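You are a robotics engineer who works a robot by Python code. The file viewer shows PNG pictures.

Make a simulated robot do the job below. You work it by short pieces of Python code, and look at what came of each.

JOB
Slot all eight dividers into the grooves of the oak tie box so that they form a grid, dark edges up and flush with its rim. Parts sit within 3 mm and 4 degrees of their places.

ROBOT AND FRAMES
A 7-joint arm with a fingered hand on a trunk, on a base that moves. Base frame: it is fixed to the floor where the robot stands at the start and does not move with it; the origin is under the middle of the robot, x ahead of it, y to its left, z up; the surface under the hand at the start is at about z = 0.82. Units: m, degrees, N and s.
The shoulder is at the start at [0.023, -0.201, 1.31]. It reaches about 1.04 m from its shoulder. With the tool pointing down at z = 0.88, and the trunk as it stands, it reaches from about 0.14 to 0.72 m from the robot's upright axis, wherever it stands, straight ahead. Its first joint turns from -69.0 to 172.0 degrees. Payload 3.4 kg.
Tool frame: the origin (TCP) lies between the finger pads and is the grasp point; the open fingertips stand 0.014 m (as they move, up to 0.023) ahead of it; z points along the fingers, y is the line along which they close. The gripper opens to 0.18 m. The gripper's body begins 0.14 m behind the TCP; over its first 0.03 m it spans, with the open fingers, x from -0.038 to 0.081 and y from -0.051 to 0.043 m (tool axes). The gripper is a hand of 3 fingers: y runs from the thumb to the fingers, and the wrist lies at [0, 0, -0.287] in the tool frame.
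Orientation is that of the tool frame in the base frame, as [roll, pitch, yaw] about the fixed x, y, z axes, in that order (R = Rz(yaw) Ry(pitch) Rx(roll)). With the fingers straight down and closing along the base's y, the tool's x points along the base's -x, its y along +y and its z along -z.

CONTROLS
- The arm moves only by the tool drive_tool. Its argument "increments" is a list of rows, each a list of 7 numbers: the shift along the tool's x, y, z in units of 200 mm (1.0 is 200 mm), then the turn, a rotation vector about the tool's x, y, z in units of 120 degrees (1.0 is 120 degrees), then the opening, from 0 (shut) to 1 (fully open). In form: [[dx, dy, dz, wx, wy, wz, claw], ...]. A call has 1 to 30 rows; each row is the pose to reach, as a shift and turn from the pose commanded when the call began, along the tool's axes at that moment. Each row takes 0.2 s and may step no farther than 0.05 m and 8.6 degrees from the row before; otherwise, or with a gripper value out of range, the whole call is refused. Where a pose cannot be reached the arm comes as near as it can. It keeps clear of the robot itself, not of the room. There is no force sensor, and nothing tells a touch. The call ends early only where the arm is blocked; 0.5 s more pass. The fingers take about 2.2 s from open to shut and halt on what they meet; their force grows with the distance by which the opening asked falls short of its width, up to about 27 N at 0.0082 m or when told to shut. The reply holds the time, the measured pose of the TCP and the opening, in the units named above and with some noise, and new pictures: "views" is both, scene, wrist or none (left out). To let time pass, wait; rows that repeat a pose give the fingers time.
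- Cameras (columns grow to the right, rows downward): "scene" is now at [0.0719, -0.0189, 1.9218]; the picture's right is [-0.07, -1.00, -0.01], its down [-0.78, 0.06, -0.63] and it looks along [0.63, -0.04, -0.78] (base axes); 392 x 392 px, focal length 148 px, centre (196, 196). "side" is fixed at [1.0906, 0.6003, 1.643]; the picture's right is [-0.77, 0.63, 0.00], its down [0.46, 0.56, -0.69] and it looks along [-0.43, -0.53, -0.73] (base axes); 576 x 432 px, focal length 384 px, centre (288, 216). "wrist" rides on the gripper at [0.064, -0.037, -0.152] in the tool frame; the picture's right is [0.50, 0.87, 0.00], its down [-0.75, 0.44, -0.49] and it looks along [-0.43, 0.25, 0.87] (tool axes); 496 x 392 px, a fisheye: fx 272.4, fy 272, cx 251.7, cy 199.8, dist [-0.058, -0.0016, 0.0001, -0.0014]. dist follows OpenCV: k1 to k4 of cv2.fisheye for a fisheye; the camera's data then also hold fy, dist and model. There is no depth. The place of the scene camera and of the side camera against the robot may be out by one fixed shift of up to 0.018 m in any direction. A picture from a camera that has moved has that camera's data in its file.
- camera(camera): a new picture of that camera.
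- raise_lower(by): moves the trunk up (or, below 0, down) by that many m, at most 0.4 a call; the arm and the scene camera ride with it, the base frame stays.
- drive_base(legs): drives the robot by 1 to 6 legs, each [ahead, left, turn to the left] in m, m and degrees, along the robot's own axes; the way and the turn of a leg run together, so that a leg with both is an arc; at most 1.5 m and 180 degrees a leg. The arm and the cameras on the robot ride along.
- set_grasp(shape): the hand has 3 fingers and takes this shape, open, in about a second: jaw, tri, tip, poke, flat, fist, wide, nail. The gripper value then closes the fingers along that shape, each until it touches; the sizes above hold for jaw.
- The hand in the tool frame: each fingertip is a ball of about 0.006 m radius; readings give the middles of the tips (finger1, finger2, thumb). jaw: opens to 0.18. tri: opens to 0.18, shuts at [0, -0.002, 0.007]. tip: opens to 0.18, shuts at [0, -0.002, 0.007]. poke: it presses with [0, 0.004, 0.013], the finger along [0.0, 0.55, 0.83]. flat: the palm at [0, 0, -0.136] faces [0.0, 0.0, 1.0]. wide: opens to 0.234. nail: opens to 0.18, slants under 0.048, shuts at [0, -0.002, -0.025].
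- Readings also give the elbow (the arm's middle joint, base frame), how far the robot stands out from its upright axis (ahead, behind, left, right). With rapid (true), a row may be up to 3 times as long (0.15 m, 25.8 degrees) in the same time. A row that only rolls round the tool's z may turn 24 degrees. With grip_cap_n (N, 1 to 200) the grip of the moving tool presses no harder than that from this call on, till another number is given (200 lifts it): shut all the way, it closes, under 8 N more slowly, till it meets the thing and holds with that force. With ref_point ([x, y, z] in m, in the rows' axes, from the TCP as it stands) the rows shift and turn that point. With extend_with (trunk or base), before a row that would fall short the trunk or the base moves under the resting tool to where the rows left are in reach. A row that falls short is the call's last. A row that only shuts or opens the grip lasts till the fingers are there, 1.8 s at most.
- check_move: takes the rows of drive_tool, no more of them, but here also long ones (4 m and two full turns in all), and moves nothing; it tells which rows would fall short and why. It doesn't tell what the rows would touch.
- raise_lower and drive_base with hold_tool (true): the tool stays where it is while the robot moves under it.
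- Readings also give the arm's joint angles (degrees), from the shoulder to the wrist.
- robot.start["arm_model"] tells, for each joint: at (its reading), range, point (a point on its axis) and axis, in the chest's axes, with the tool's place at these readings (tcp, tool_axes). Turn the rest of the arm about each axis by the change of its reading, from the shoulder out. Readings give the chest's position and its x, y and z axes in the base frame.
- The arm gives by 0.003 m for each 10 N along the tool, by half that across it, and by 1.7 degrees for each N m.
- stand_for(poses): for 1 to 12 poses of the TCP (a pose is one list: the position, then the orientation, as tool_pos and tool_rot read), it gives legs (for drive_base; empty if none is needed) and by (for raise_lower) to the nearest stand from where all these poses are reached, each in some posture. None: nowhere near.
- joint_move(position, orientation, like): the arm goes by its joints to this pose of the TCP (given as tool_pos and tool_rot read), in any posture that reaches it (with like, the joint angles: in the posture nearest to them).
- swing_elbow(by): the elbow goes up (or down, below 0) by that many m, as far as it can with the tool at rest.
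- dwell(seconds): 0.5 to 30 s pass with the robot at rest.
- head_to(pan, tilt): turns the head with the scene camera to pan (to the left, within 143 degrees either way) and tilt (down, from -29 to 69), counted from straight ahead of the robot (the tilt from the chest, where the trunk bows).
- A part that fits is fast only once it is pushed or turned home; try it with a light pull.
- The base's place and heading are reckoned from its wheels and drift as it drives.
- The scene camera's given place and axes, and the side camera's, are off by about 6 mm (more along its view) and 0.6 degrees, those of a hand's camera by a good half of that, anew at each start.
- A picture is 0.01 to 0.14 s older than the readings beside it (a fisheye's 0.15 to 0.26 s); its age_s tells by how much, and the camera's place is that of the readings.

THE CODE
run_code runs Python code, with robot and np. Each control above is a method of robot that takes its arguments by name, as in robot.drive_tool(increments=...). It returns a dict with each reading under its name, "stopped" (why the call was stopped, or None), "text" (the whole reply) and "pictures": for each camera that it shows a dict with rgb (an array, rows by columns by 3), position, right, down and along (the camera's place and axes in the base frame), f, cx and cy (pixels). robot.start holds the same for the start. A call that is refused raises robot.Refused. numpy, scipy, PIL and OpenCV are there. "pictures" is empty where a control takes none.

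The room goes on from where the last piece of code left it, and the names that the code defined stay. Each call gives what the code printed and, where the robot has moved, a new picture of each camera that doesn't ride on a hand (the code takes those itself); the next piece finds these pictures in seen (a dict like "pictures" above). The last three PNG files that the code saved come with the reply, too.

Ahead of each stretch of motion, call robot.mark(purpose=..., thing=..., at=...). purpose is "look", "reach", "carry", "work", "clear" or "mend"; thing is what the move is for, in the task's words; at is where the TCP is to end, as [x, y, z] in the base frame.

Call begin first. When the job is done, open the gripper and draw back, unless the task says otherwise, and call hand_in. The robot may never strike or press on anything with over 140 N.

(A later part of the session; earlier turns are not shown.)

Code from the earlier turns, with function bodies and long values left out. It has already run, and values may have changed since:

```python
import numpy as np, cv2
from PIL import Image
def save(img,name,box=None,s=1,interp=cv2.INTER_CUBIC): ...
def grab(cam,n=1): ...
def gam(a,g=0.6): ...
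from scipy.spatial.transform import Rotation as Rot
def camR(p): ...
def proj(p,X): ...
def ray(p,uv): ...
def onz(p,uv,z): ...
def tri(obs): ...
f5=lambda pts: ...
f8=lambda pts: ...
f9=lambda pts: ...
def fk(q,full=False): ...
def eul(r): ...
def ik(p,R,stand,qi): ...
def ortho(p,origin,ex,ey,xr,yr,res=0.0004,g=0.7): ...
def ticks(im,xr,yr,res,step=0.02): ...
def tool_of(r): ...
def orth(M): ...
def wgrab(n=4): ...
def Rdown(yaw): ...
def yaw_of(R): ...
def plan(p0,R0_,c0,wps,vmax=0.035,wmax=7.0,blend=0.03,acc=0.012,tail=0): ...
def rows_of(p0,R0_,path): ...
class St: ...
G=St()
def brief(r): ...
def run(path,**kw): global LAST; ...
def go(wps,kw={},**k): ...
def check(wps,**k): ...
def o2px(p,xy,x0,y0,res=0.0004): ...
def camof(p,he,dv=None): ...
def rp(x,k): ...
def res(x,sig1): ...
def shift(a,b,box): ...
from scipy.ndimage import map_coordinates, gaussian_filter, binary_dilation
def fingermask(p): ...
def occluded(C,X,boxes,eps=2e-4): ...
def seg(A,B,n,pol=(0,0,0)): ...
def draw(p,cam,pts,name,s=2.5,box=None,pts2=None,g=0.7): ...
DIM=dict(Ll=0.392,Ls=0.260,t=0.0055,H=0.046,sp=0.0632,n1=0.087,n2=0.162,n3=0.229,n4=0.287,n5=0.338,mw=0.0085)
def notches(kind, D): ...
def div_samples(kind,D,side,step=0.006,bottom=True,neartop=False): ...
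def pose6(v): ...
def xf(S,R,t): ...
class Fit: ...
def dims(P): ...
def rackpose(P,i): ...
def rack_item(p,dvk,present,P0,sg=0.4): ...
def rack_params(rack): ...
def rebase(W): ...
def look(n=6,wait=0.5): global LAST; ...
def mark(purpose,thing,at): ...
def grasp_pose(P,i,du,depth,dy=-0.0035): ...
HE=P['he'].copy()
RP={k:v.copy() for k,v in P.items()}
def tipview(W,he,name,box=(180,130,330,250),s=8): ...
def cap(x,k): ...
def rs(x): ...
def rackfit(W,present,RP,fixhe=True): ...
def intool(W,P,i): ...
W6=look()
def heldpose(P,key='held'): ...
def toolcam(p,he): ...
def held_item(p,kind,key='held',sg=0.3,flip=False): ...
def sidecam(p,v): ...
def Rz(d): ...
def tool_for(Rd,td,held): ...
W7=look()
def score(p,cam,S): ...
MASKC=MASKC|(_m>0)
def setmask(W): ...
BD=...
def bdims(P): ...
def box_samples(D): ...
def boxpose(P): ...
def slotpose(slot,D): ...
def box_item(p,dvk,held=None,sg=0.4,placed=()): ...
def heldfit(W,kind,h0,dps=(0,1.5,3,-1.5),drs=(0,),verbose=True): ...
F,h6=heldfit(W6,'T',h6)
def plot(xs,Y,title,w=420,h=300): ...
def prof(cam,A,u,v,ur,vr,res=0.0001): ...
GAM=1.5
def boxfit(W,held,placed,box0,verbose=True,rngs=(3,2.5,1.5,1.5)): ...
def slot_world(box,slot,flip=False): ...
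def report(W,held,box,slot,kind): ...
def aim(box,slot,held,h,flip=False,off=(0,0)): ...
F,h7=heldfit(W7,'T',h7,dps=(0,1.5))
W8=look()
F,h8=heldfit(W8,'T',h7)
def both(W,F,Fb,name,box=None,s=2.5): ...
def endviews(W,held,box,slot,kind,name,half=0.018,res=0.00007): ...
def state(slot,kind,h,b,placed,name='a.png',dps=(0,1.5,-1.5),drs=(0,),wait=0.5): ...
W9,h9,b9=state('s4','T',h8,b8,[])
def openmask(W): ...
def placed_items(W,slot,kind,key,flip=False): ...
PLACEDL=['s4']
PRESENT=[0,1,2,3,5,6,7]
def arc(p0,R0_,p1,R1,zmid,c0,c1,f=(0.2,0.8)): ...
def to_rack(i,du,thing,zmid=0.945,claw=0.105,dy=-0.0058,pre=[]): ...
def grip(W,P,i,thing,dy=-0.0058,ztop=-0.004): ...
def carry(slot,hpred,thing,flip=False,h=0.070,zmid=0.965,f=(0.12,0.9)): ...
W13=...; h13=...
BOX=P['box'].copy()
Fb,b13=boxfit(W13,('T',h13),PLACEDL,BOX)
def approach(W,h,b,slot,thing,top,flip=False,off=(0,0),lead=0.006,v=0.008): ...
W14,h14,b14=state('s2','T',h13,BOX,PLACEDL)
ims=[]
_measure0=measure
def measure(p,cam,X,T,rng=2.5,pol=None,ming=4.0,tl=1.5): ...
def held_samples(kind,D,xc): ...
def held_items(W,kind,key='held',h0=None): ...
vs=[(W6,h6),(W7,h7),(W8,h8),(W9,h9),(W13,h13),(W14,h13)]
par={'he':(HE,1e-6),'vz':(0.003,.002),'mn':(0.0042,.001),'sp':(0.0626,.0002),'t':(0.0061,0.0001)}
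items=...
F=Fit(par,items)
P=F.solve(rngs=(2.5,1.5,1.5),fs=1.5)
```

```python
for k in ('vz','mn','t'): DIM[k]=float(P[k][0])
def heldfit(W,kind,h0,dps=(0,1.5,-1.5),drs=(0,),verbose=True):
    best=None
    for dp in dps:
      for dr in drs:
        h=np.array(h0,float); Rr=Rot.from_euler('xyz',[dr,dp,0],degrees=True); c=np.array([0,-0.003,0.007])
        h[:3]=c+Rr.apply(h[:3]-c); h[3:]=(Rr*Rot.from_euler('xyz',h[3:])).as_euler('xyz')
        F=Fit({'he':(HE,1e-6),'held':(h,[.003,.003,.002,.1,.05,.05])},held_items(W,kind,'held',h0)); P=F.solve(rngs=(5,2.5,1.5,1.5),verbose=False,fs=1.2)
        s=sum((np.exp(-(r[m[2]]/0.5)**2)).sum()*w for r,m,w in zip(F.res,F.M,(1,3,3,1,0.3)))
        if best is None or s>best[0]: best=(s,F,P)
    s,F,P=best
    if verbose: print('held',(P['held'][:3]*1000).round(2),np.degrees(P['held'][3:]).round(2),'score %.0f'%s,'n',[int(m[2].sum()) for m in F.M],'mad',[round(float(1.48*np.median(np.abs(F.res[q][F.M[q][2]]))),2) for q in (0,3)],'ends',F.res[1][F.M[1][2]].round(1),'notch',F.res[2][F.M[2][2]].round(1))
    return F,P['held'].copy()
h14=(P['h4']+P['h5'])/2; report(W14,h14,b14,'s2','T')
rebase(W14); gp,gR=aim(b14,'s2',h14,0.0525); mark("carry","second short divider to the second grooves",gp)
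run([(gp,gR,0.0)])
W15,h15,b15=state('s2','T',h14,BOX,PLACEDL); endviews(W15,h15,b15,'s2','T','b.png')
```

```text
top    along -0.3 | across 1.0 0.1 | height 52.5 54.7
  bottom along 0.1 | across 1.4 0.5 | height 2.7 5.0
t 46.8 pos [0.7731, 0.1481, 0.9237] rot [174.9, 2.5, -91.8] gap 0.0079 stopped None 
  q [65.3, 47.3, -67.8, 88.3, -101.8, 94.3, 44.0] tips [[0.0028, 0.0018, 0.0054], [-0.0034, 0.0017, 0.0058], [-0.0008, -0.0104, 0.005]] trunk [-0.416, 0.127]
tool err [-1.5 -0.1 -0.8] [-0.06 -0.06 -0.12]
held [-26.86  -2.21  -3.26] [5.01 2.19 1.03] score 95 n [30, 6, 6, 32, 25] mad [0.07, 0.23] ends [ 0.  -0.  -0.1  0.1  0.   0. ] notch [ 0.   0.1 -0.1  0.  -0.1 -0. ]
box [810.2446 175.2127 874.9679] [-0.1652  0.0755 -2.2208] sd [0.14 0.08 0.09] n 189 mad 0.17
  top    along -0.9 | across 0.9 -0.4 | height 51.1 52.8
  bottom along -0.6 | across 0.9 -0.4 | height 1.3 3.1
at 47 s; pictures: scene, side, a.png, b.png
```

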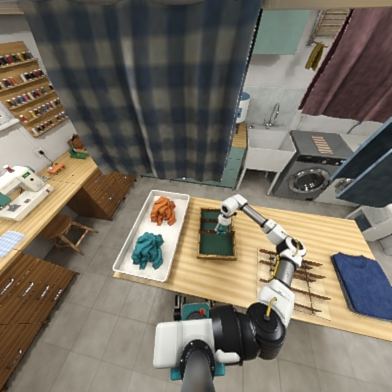

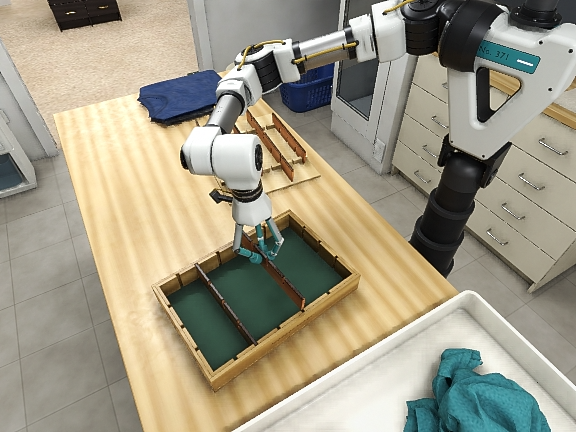

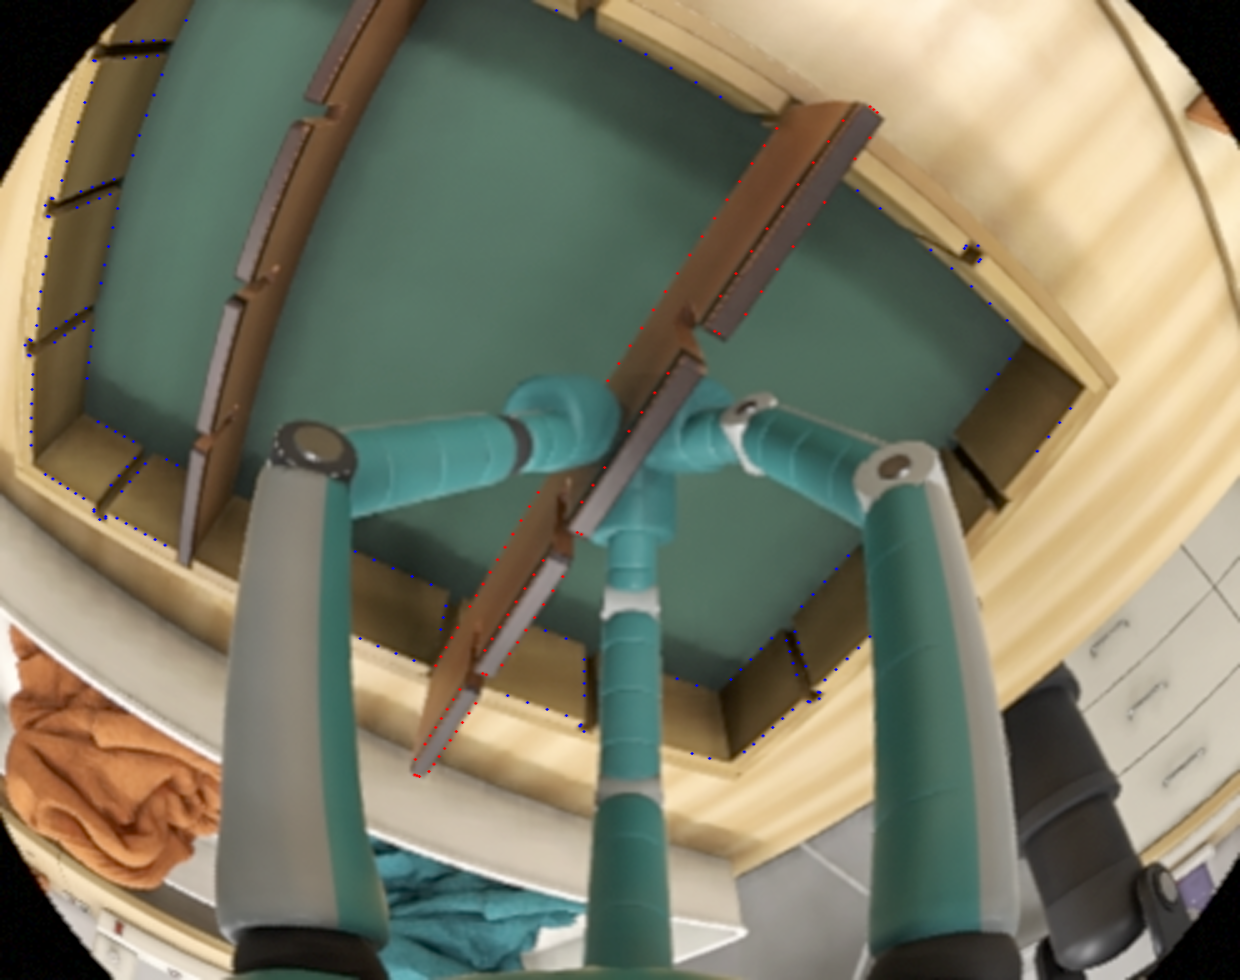

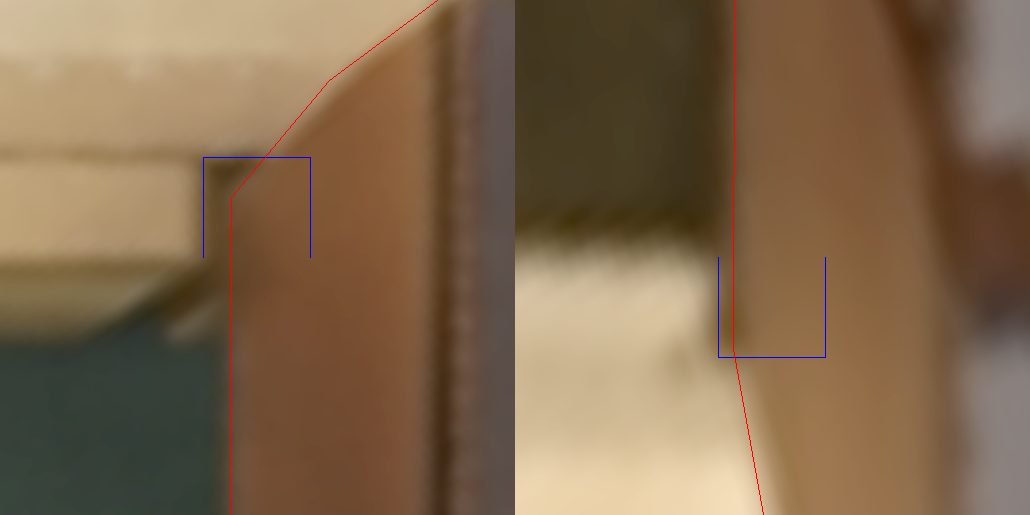

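```python
def down(dz,thing,v=0.005,purpose="carry",lat=(0,0)):
    gp=G.p+np.array([lat[0],lat[1],-dz]); mark(purpose,thing,gp); return go([(gp,G.R,G.claw)],vmax=v,acc=0.005)
down(0.011,"second short divider into the second grooves")
W16,h16,b16=state('s2','T',h15,BOX,PLACEDL)
```

```text
t 48.6 pos [0.7734, 0.1496, 0.9147] rot [174.9, 2.5, -91.8] gap 0.0079 stopped None 
  q [64.5, 47.2, -68.1, 87.7, -102.3, 93.3, 43.6] tips [[0.0028, 0.0018, 0.0054], [-0.0038, 0.0033, 0.0064], [-0.0008, -0.0104, 0.005]] trunk [-0.416, 0.127]
tool err [-1.4 -0.7  0.3] [ 0.13  0.08 -0.15]
held [-26.86  -2.29  -3.33] [4.57 2.19 0.89] score 96 n [31, 6, 6, 30, 26] mad [0.12, 0.17] ends [ 0.  -0.  -0.1 -0.   0.1  0.1] notch [ 0.   0.1 -0.1  0.  -0.  -0. ]
box [809.926  174.6646 876.0288] [ 0.0741  0.2257 -2.2344] sd [0.15 0.09 0.08] n 182 mad 0.18
  top    along -0.8 | across 0.2 -0.5 | height 40.2 41.8
  bottom along -0.5 | across 0.6 -0.2 | height -9.5 -7.9
at 49 s; pictures: scene, side, a.png
```

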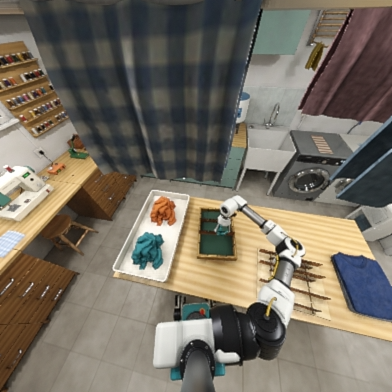

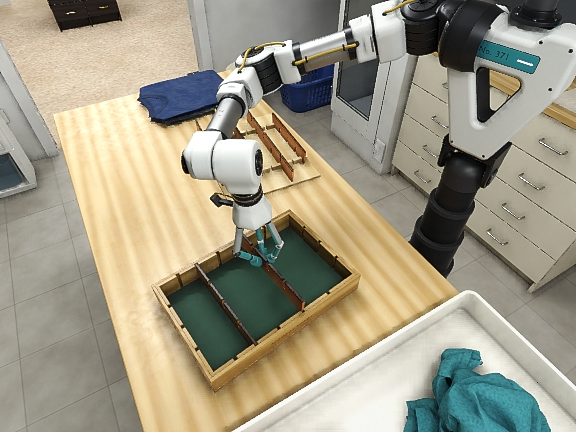

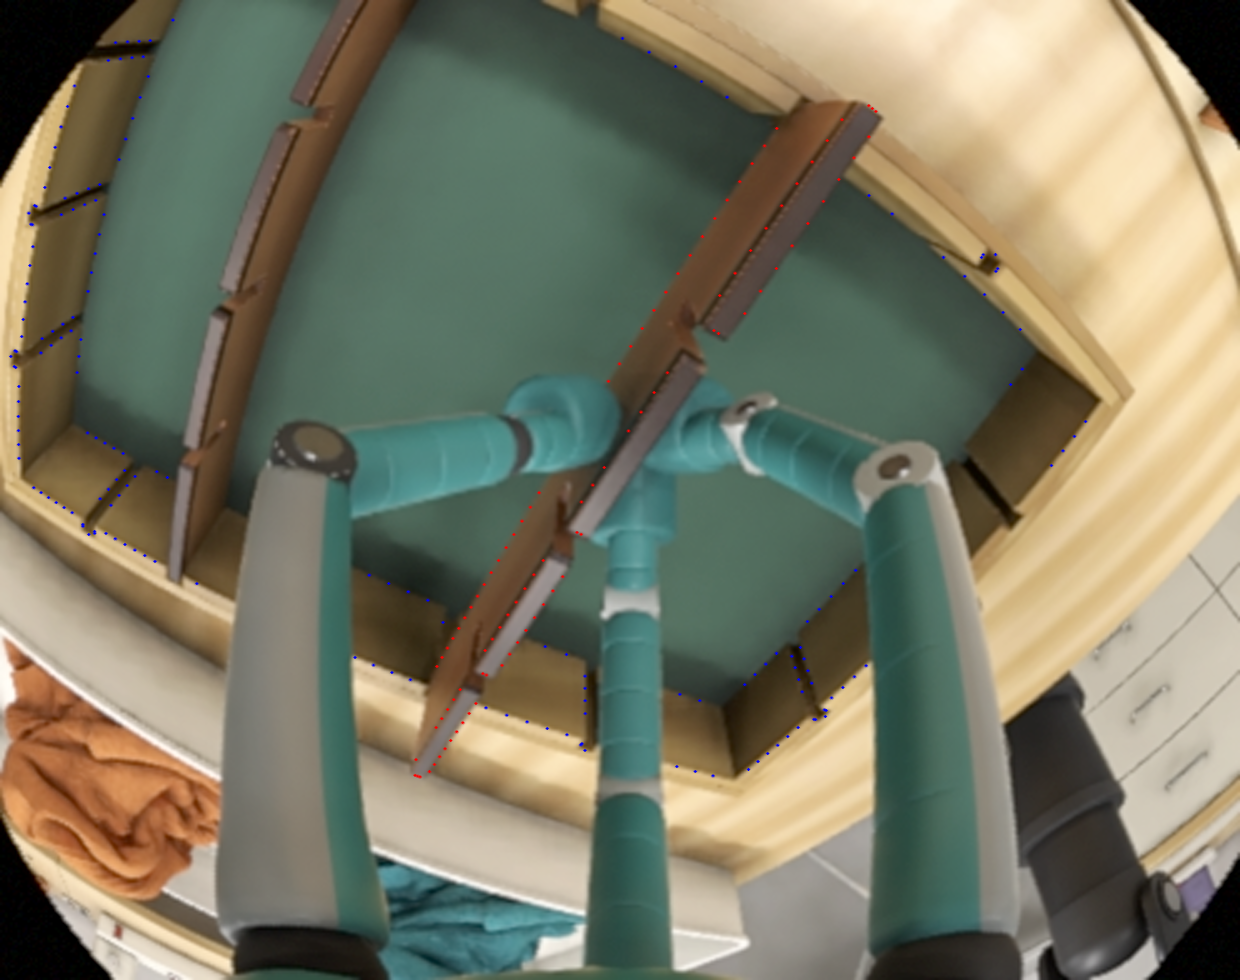

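```python
down(0.0405,"second short divider into the second grooves",v=0.008)
W17,h17,b17=state('s2','T',h16,BOX,PLACEDL)
ct=toolcam(W17,HE)
for x in (0.15,0.16,0.17,0.18,0.19,0.2): print(x,proj(ct,[[x,-0.002,-0.004],[x,-0.01,0.045]]).round(0).tolist())
```

```text
t 51.1 pos [0.7723, 0.1483, 0.8704] rot [174.9, 2.5, -91.8] gap 0.0079 stopped None 
  q [61.4, 46.4, -69.2, 85.6, -104.4, 89.4, 42.3] tips [[0.0033, 0.0031, 0.0071], [-0.003, 0.0031, 0.0059], [-0.0008, -0.0104, 0.005]] trunk [-0.416, 0.127]
tool err [-2.1 -1.7 -2.2] [ 0.04 -0.03 -0.15]
held [-26.48  -2.25  -4.24] [5.31 1.53 1.07] score 79 n [25, 6, 6, 32, 26] mad [0.14, 0.09] ends [ 0.1  0.1  0.  -0.1 -0.2 -0.2] notch [-0.6 -0.5  0.1  0.2  0.7  0.6]
box [809.9064 174.3222 875.8813] [-0.1217  0.1561 -2.1945] sd [0.15 0.11 0.09] n 144 mad 0.24
  top    along -1.8 | across 1.2 -0.8 | height -3.5 1.6
  bottom along -0.9 | across 0.9 -1.1 | height -53.2 -48.2
0.15 [[378.0, -10.0], [342.0, -3.0]]
0.16 [[384.0, -19.0], [348.0, -11.0]]
0.17 [[390.0, -27.0], [353.0, -18.0]]
0.18 [[395.0, -34.0], [359.0, -25.0]]
0.19 [[400.0, -41.0], [364.0, -32.0]]
0.2 [[404.0, -47.0], [368.0, -38.0]]
at 52 s; pictures: scene, side, a.png
```

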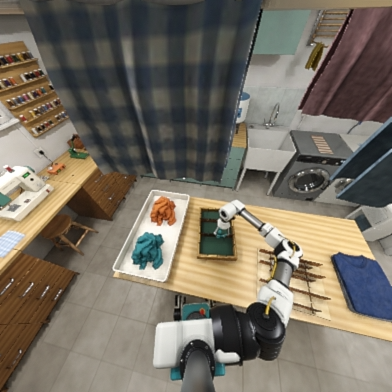

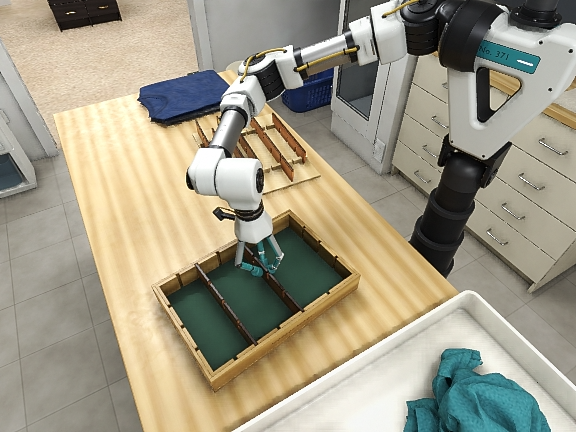

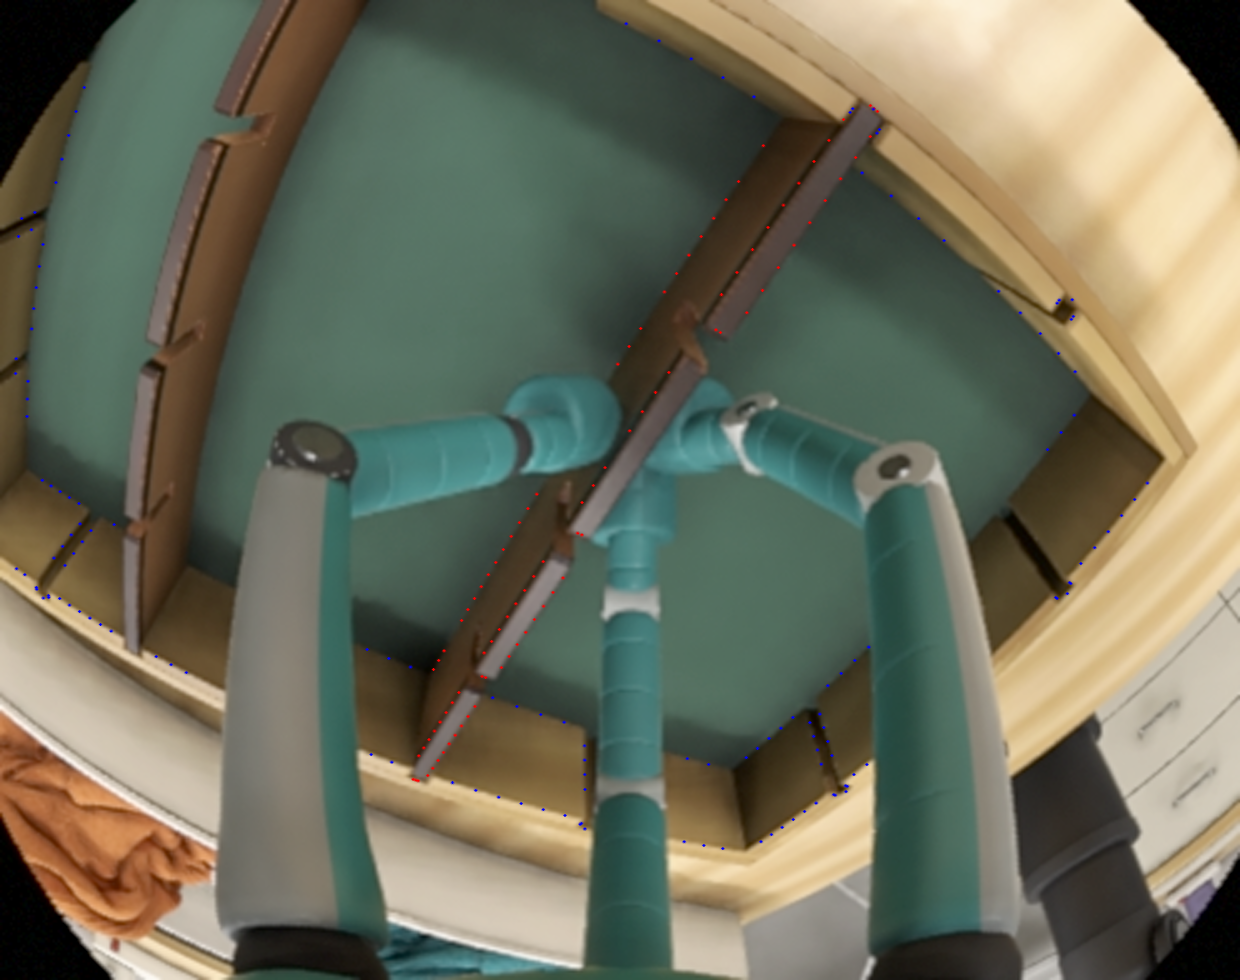

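```python
PLACEDL=['s4','s2']
DIM['Ll']=0.393
for i in range(1,6): DIM['n%d'%i]=DIM['Ll']/2+BD['g%d'%i]
RP['Ll']=np.array([DIM['Ll']])
for i in (1,3,5): RP['n%d'%i]=np.array([DIM['n%d'%i]])
def release(W,thing,claw=0.15,rise=0.04):
    rebase(W); mark("clear",thing,G.p+[0,0,rise]); run([(G.p,G.R,claw)]); return [(G.p+[0,0,rise],G.R,claw,0.02)]
pre=release(W17,"second short divider")
W18,P18=to_rack(5,-0.008,"first long divider",claw=0.15,dy=-0.0045,pre=pre)
S=grab('side',6); save(gam(S['rgb']),'b.png',(140,195,375,400),5)
```

```text
t 53.1 pos [0.7724, 0.1482, 0.8705] rot [174.9, 2.5, -91.8] gap 0.0285 stopped None 
  q [61.4, 46.4, -69.2, 85.5, -104.4, 89.3, 42.3] tips [[0.0181, 0.0101, 0.0073], [-0.0167, 0.0106, 0.0072], [0.0003, -0.0198, 0.0071]] trunk [-0.416, 0.127]
t 57.8 pos [0.4371, -0.2723, 0.9061] rot [-179.9, -0.1, -104.2] gap 0.0282 stopped None 
  q [55.3, 122.9, -93.9, 109.2, -81.8, 52.0, 1.9] tips [[0.0181, 0.0101, 0.0073], [-0.0167, 0.0106, 0.0072], [0.0003, -0.0198, 0.0071]] trunk [-0.416, 0.127]
n,mad px: [(240, 0.08)]
rack [ 0.4985 -0.2791  0.8715  1.3196] [-0.0006 -0.0004 -0.    ]
divider in tool [-6.9547 -2.1368 33.8656] at x=0 [ 0.     -2.1035 33.8756] yaw -0.2747270147618506 lean -0.25683563995443626
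at 58 s; pictures: scene, side, a.png, b.png
```

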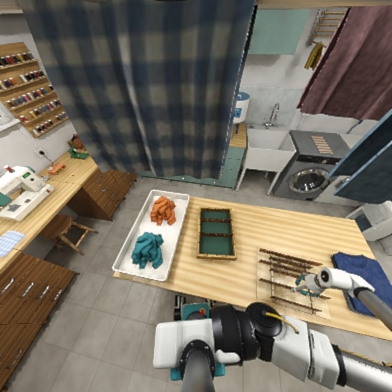

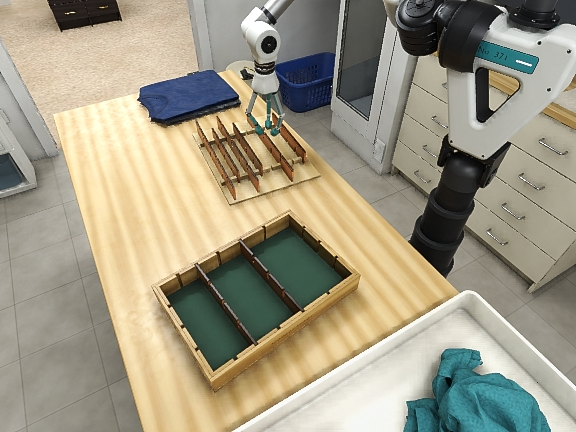

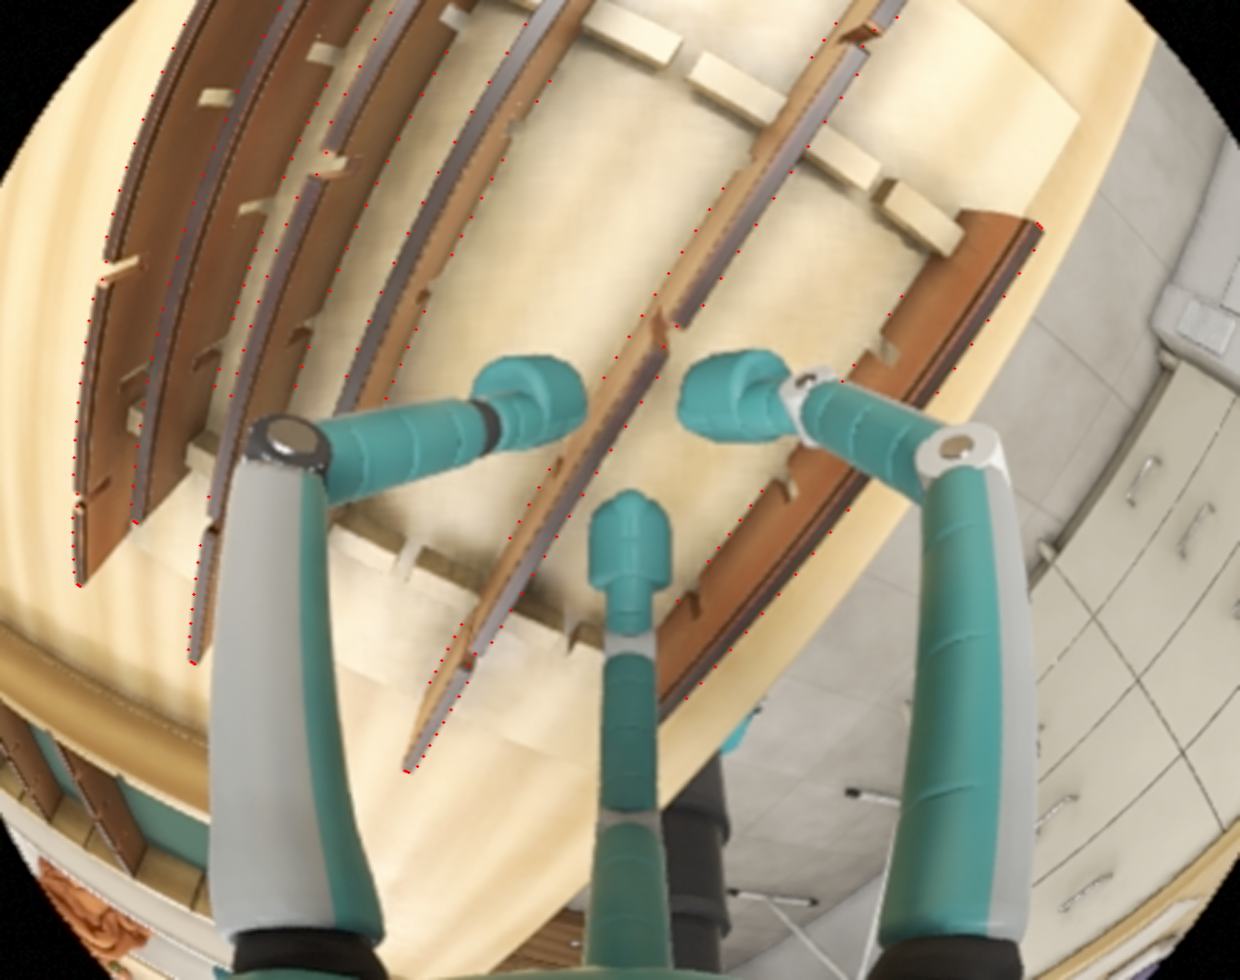

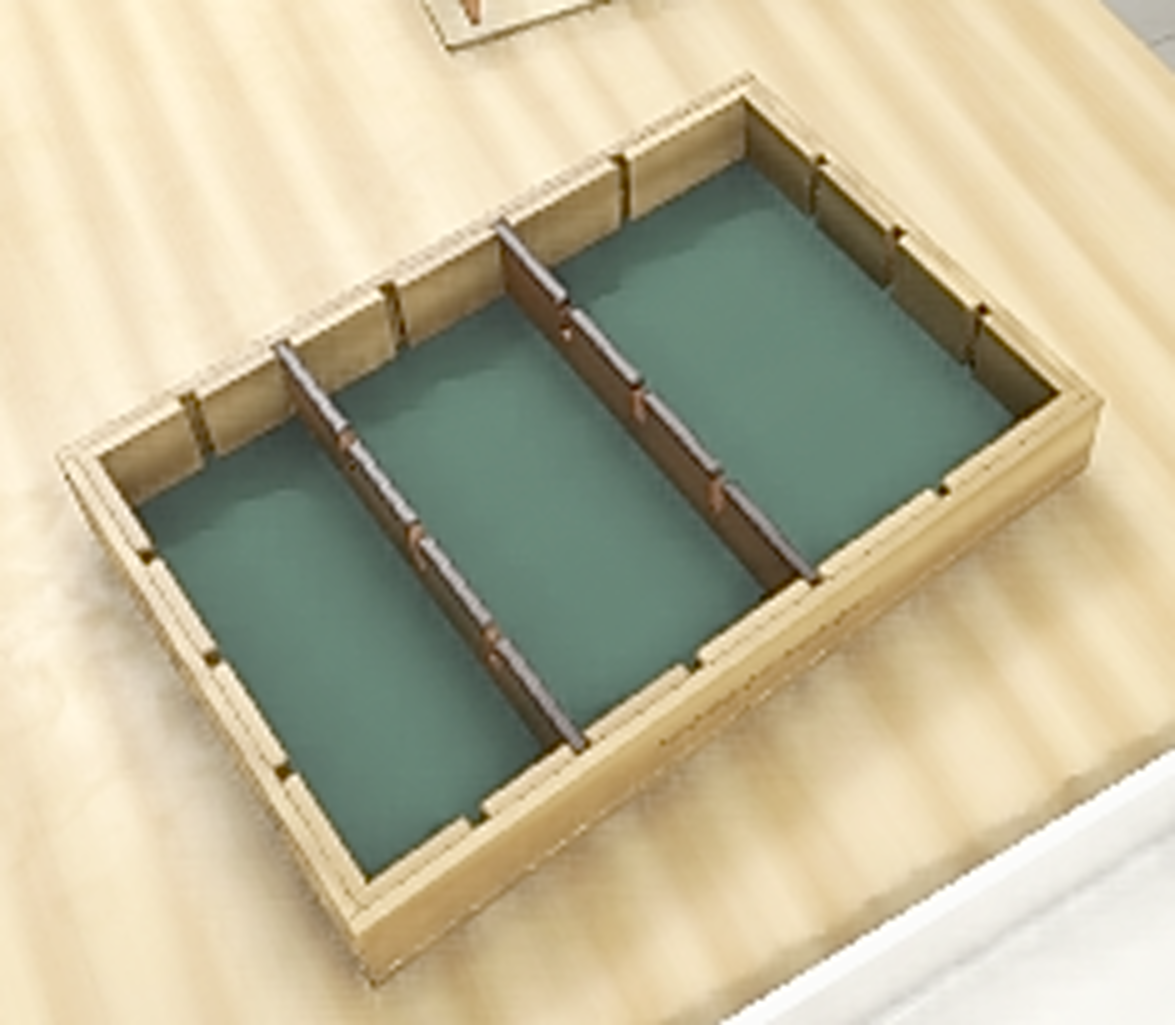

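```python
ok=grip(W18,P18,5,"first long divider",dy=-0.004); print(ok)
if ok:
    PRESENT.remove(5); hp=np.array([-0.007,-0.002,-0.0045,np.radians(5),np.radians(1.0),np.radians(0.6)])
    carry('l3',hp,"first long divider to the left long grooves",flip=True,h=0.072)
    W19,h19,b19=state('l3','L+',hp,BOX,PLACEDL,drs=(0,-2.5))
```

```text
t 61.2 pos [0.4349, -0.2706, 0.8671] rot [-179.9, -0.1, -104.2] gap 0.0051 stopped None 
  q [55.5, 119.3, -98.7, 107.1, -83.7, 47.3, 3.2] tips [[0.0069, 0.0038, 0.0075], [-0.0045, 0.0038, 0.0079], [-0.0002, -0.0135, 0.0079]] trunk [-0.416, 0.127]
True
t 66.8 pos [0.8214, 0.2358, 0.946] rot [174.7, 0.7, -1.3] gap 0.0075 stopped None 
  q [72.0, 30.7, -70.3, 79.1, -110.8, 101.0, -39.6] tips [[0.0027, 0.0037, 0.0062], [-0.0029, 0.0047, 0.0055], [-0.0005, -0.0088, 0.0052]] trunk [-0.416, 0.127]
tool err [2.2 1.5 0.8] [-0.26 -0.26  0.35]
held [-7.6  -0.99 -6.28] [3.28 1.29 0.28] score 102 n [44, 3, 4, 31, 38] mad [0.08, 0.01] ends [ 0. -0. -0.] notch [ 0.1 -0.1  0.1 -0.1]
box [810.7289 172.3389 874.2433] [-0.3892 -0.0941 -2.2809] sd [0.16 0.12 0.13] n 165 mad 0.17
  top    along 0.3 | across -0.0 5.1 | height 75.7 77.8
  bottom along 0.6 | across -1.5 3.7 | height 25.9 28.1
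at 67 s; pictures: scene, side, a.png
```

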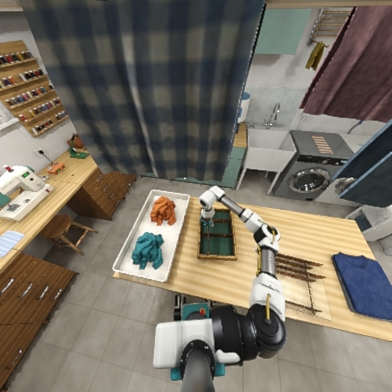

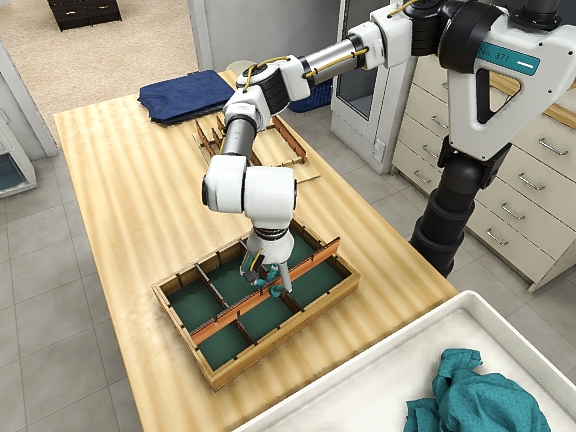

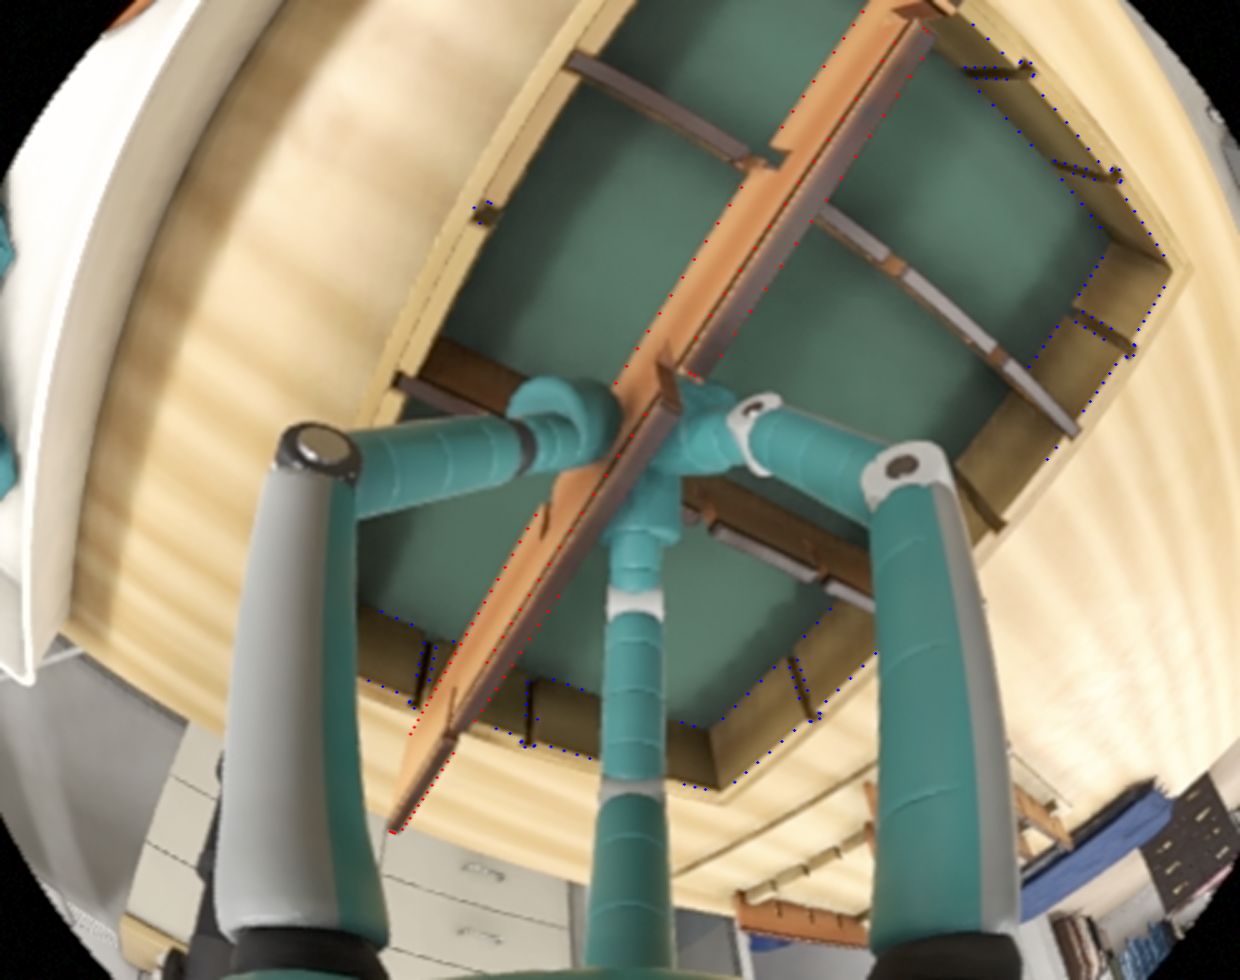

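```python
approach(W19,h19,b19,'l3',"first long divider to the left long grooves",0.054,flip=True)
W20,h20,b20=state('l3','L+',h19,b19,PLACEDL); endviews(W20,h20,b20,'l3','L+','b.png')
```

```text
t 69.4 pos [0.8185, 0.232, 0.923] rot [176.5, 1.4, -2.3] gap 0.0075 stopped None 
  q [69.7, 31.7, -70.1, 78.6, -110.6, 98.2, -40.1] tips [[0.0027, 0.0037, 0.0062], [-0.0029, 0.0047, 0.0055], [-0.0005, -0.0088, 0.0052]] trunk [-0.416, 0.127]
tool err [-1.2 -0.2  0.9] [ 0.19  0.21 -0.24]
held [-7.67 -0.99 -6.36] [3.29 1.36 0.26] score 106 n [44, 3, 6, 33, 37] mad [0.07, 0.0] ends [0.1 0.1 0. ] notch [ 0.1 -0.1  0.1  0.  -1.3 -1.1]
box [810.0989 173.8283 876.181 ] [-0.2375 -0.1396 -2.328 ] sd [0.13 0.11 0.12] n 163 mad 0.15
  top    along -0.5 | across -1.0 -2.2 | height 53.6 52.3
  bottom along -0.7 | across -0.9 -2.1 | height 3.8 2.5
at 70 s; pictures: scene, side, a.png, b.png
```

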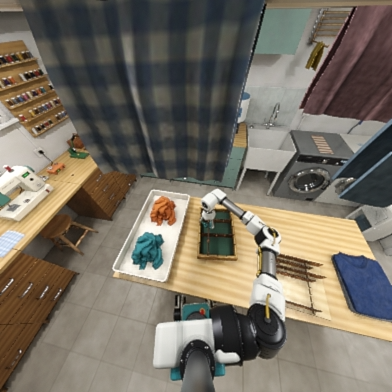

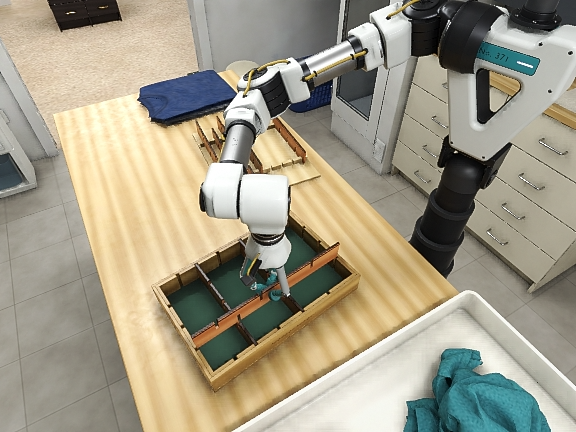

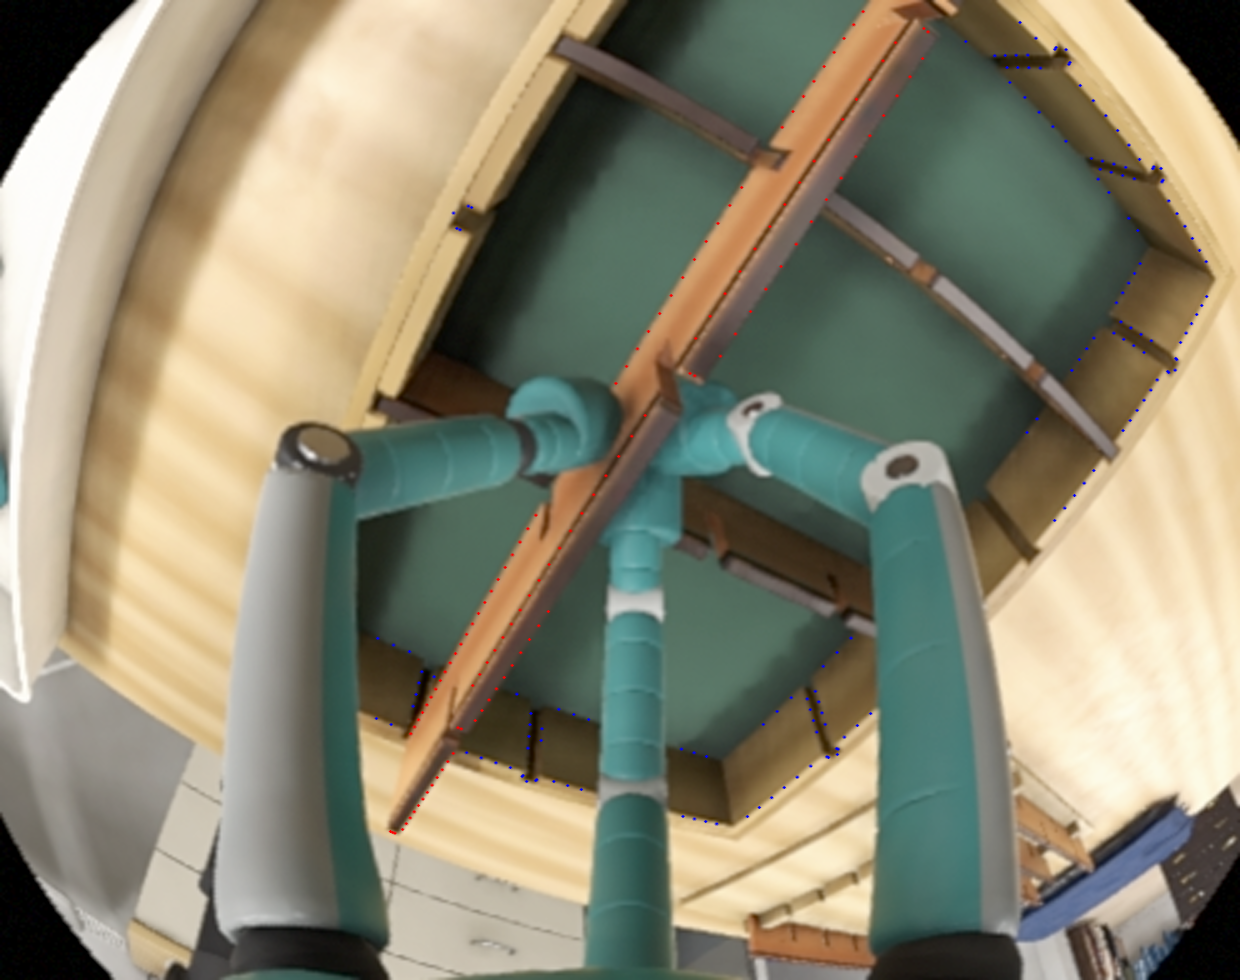

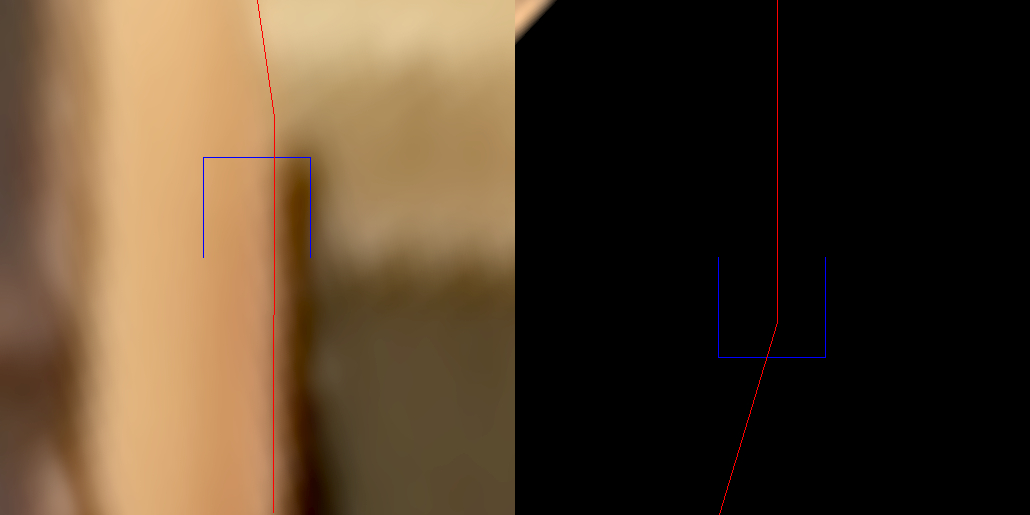

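```python
def nudge(W,h,b,slot,thing,top,flip=False,off=(0,0)):
    rebase(W); gp,gR=aim(b,slot,h,top,flip,off); mark("carry",thing,gp); print('delta',((gp-G.p)*1000).round(1),Rot.from_matrix(gR@G.R.T).as_rotvec(degrees=True).round(2)); return run([(gp,gR,0.0)])
def crossview(W,b,pts,name,half=0.02,res=0.00008):
    Rb,tb=boxpose({'box':b}); cam=camof(W,HE); ims=[]
    for x,y in pts:
        im=ortho(cam,tb+Rb@[x,y,0],Rb[:,0],-Rb[:,1],(-half,half),(-half,half),res,0.65); c=int(half/res); k=int(0.003/res)
        for d in (-k,k):
            for a0,a1 in ((0,c-160),(c+160,2*c)): cv2.line(im,(c+d,a0),(c+d,a1),(0,0,255),1); cv2.line(im,(a0,c+d),(a1,c+d),(0,0,255),1)
        cv2.rectangle(im,(c-k,c-k),(c+k,c+k),(0,0,255),1); ims.append(im)
    Image.fromarray(np.hstack(ims)).save(name)
nudge(W20,h20,b20,'l3',"first long divider to the left long grooves",0.0525,flip=True)
W21,h21,b21=state('l3','L+',h20,b20,PLACEDL); crossview(W21,b21,[(BD['g2'],BD['gs']),(BD['g4'],BD['gs'])],'b.png')
```

```text
delta [ 0.6  1.6 -0.4] [-0.05 -0.19  0.17]
t 70.4 pos [0.8187, 0.2352, 0.9223] rot [176.5, 1.4, -2.3] gap 0.0075 stopped None 
  q [69.7, 31.4, -70.2, 78.5, -110.7, 98.2, -40.0] tips [[0.0027, 0.0037, 0.0062], [-0.0029, 0.0047, 0.0055], [-0.0005, -0.0088, 0.0052]] trunk [-0.416, 0.127]
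tool err [-0.7 -0.6 -1. ] [-0.14  0.08 -0.12]
held [-8.05 -1.65 -9.07] [3.02 2.23 0.1 ] score 106 n [43, 3, 5, 33, 38] mad [0.07, 0.0] ends [ 0.   0.  -0.1] notch [ 0.   0.1 -0.1 -0.   0. ]
box [810.0879 172.4234 875.5551] [-0.3647 -0.2379 -2.2868] sd [0.11 0.11 0.11] n 164 mad 0.16
  top    along -0.9 | across 1.3 1.7 | height 52.6 57.3
  bottom along -0.3 | across 1.1 1.4 | height 2.9 7.6
at 71 s; pictures: scene, side, a.png, b.png
```

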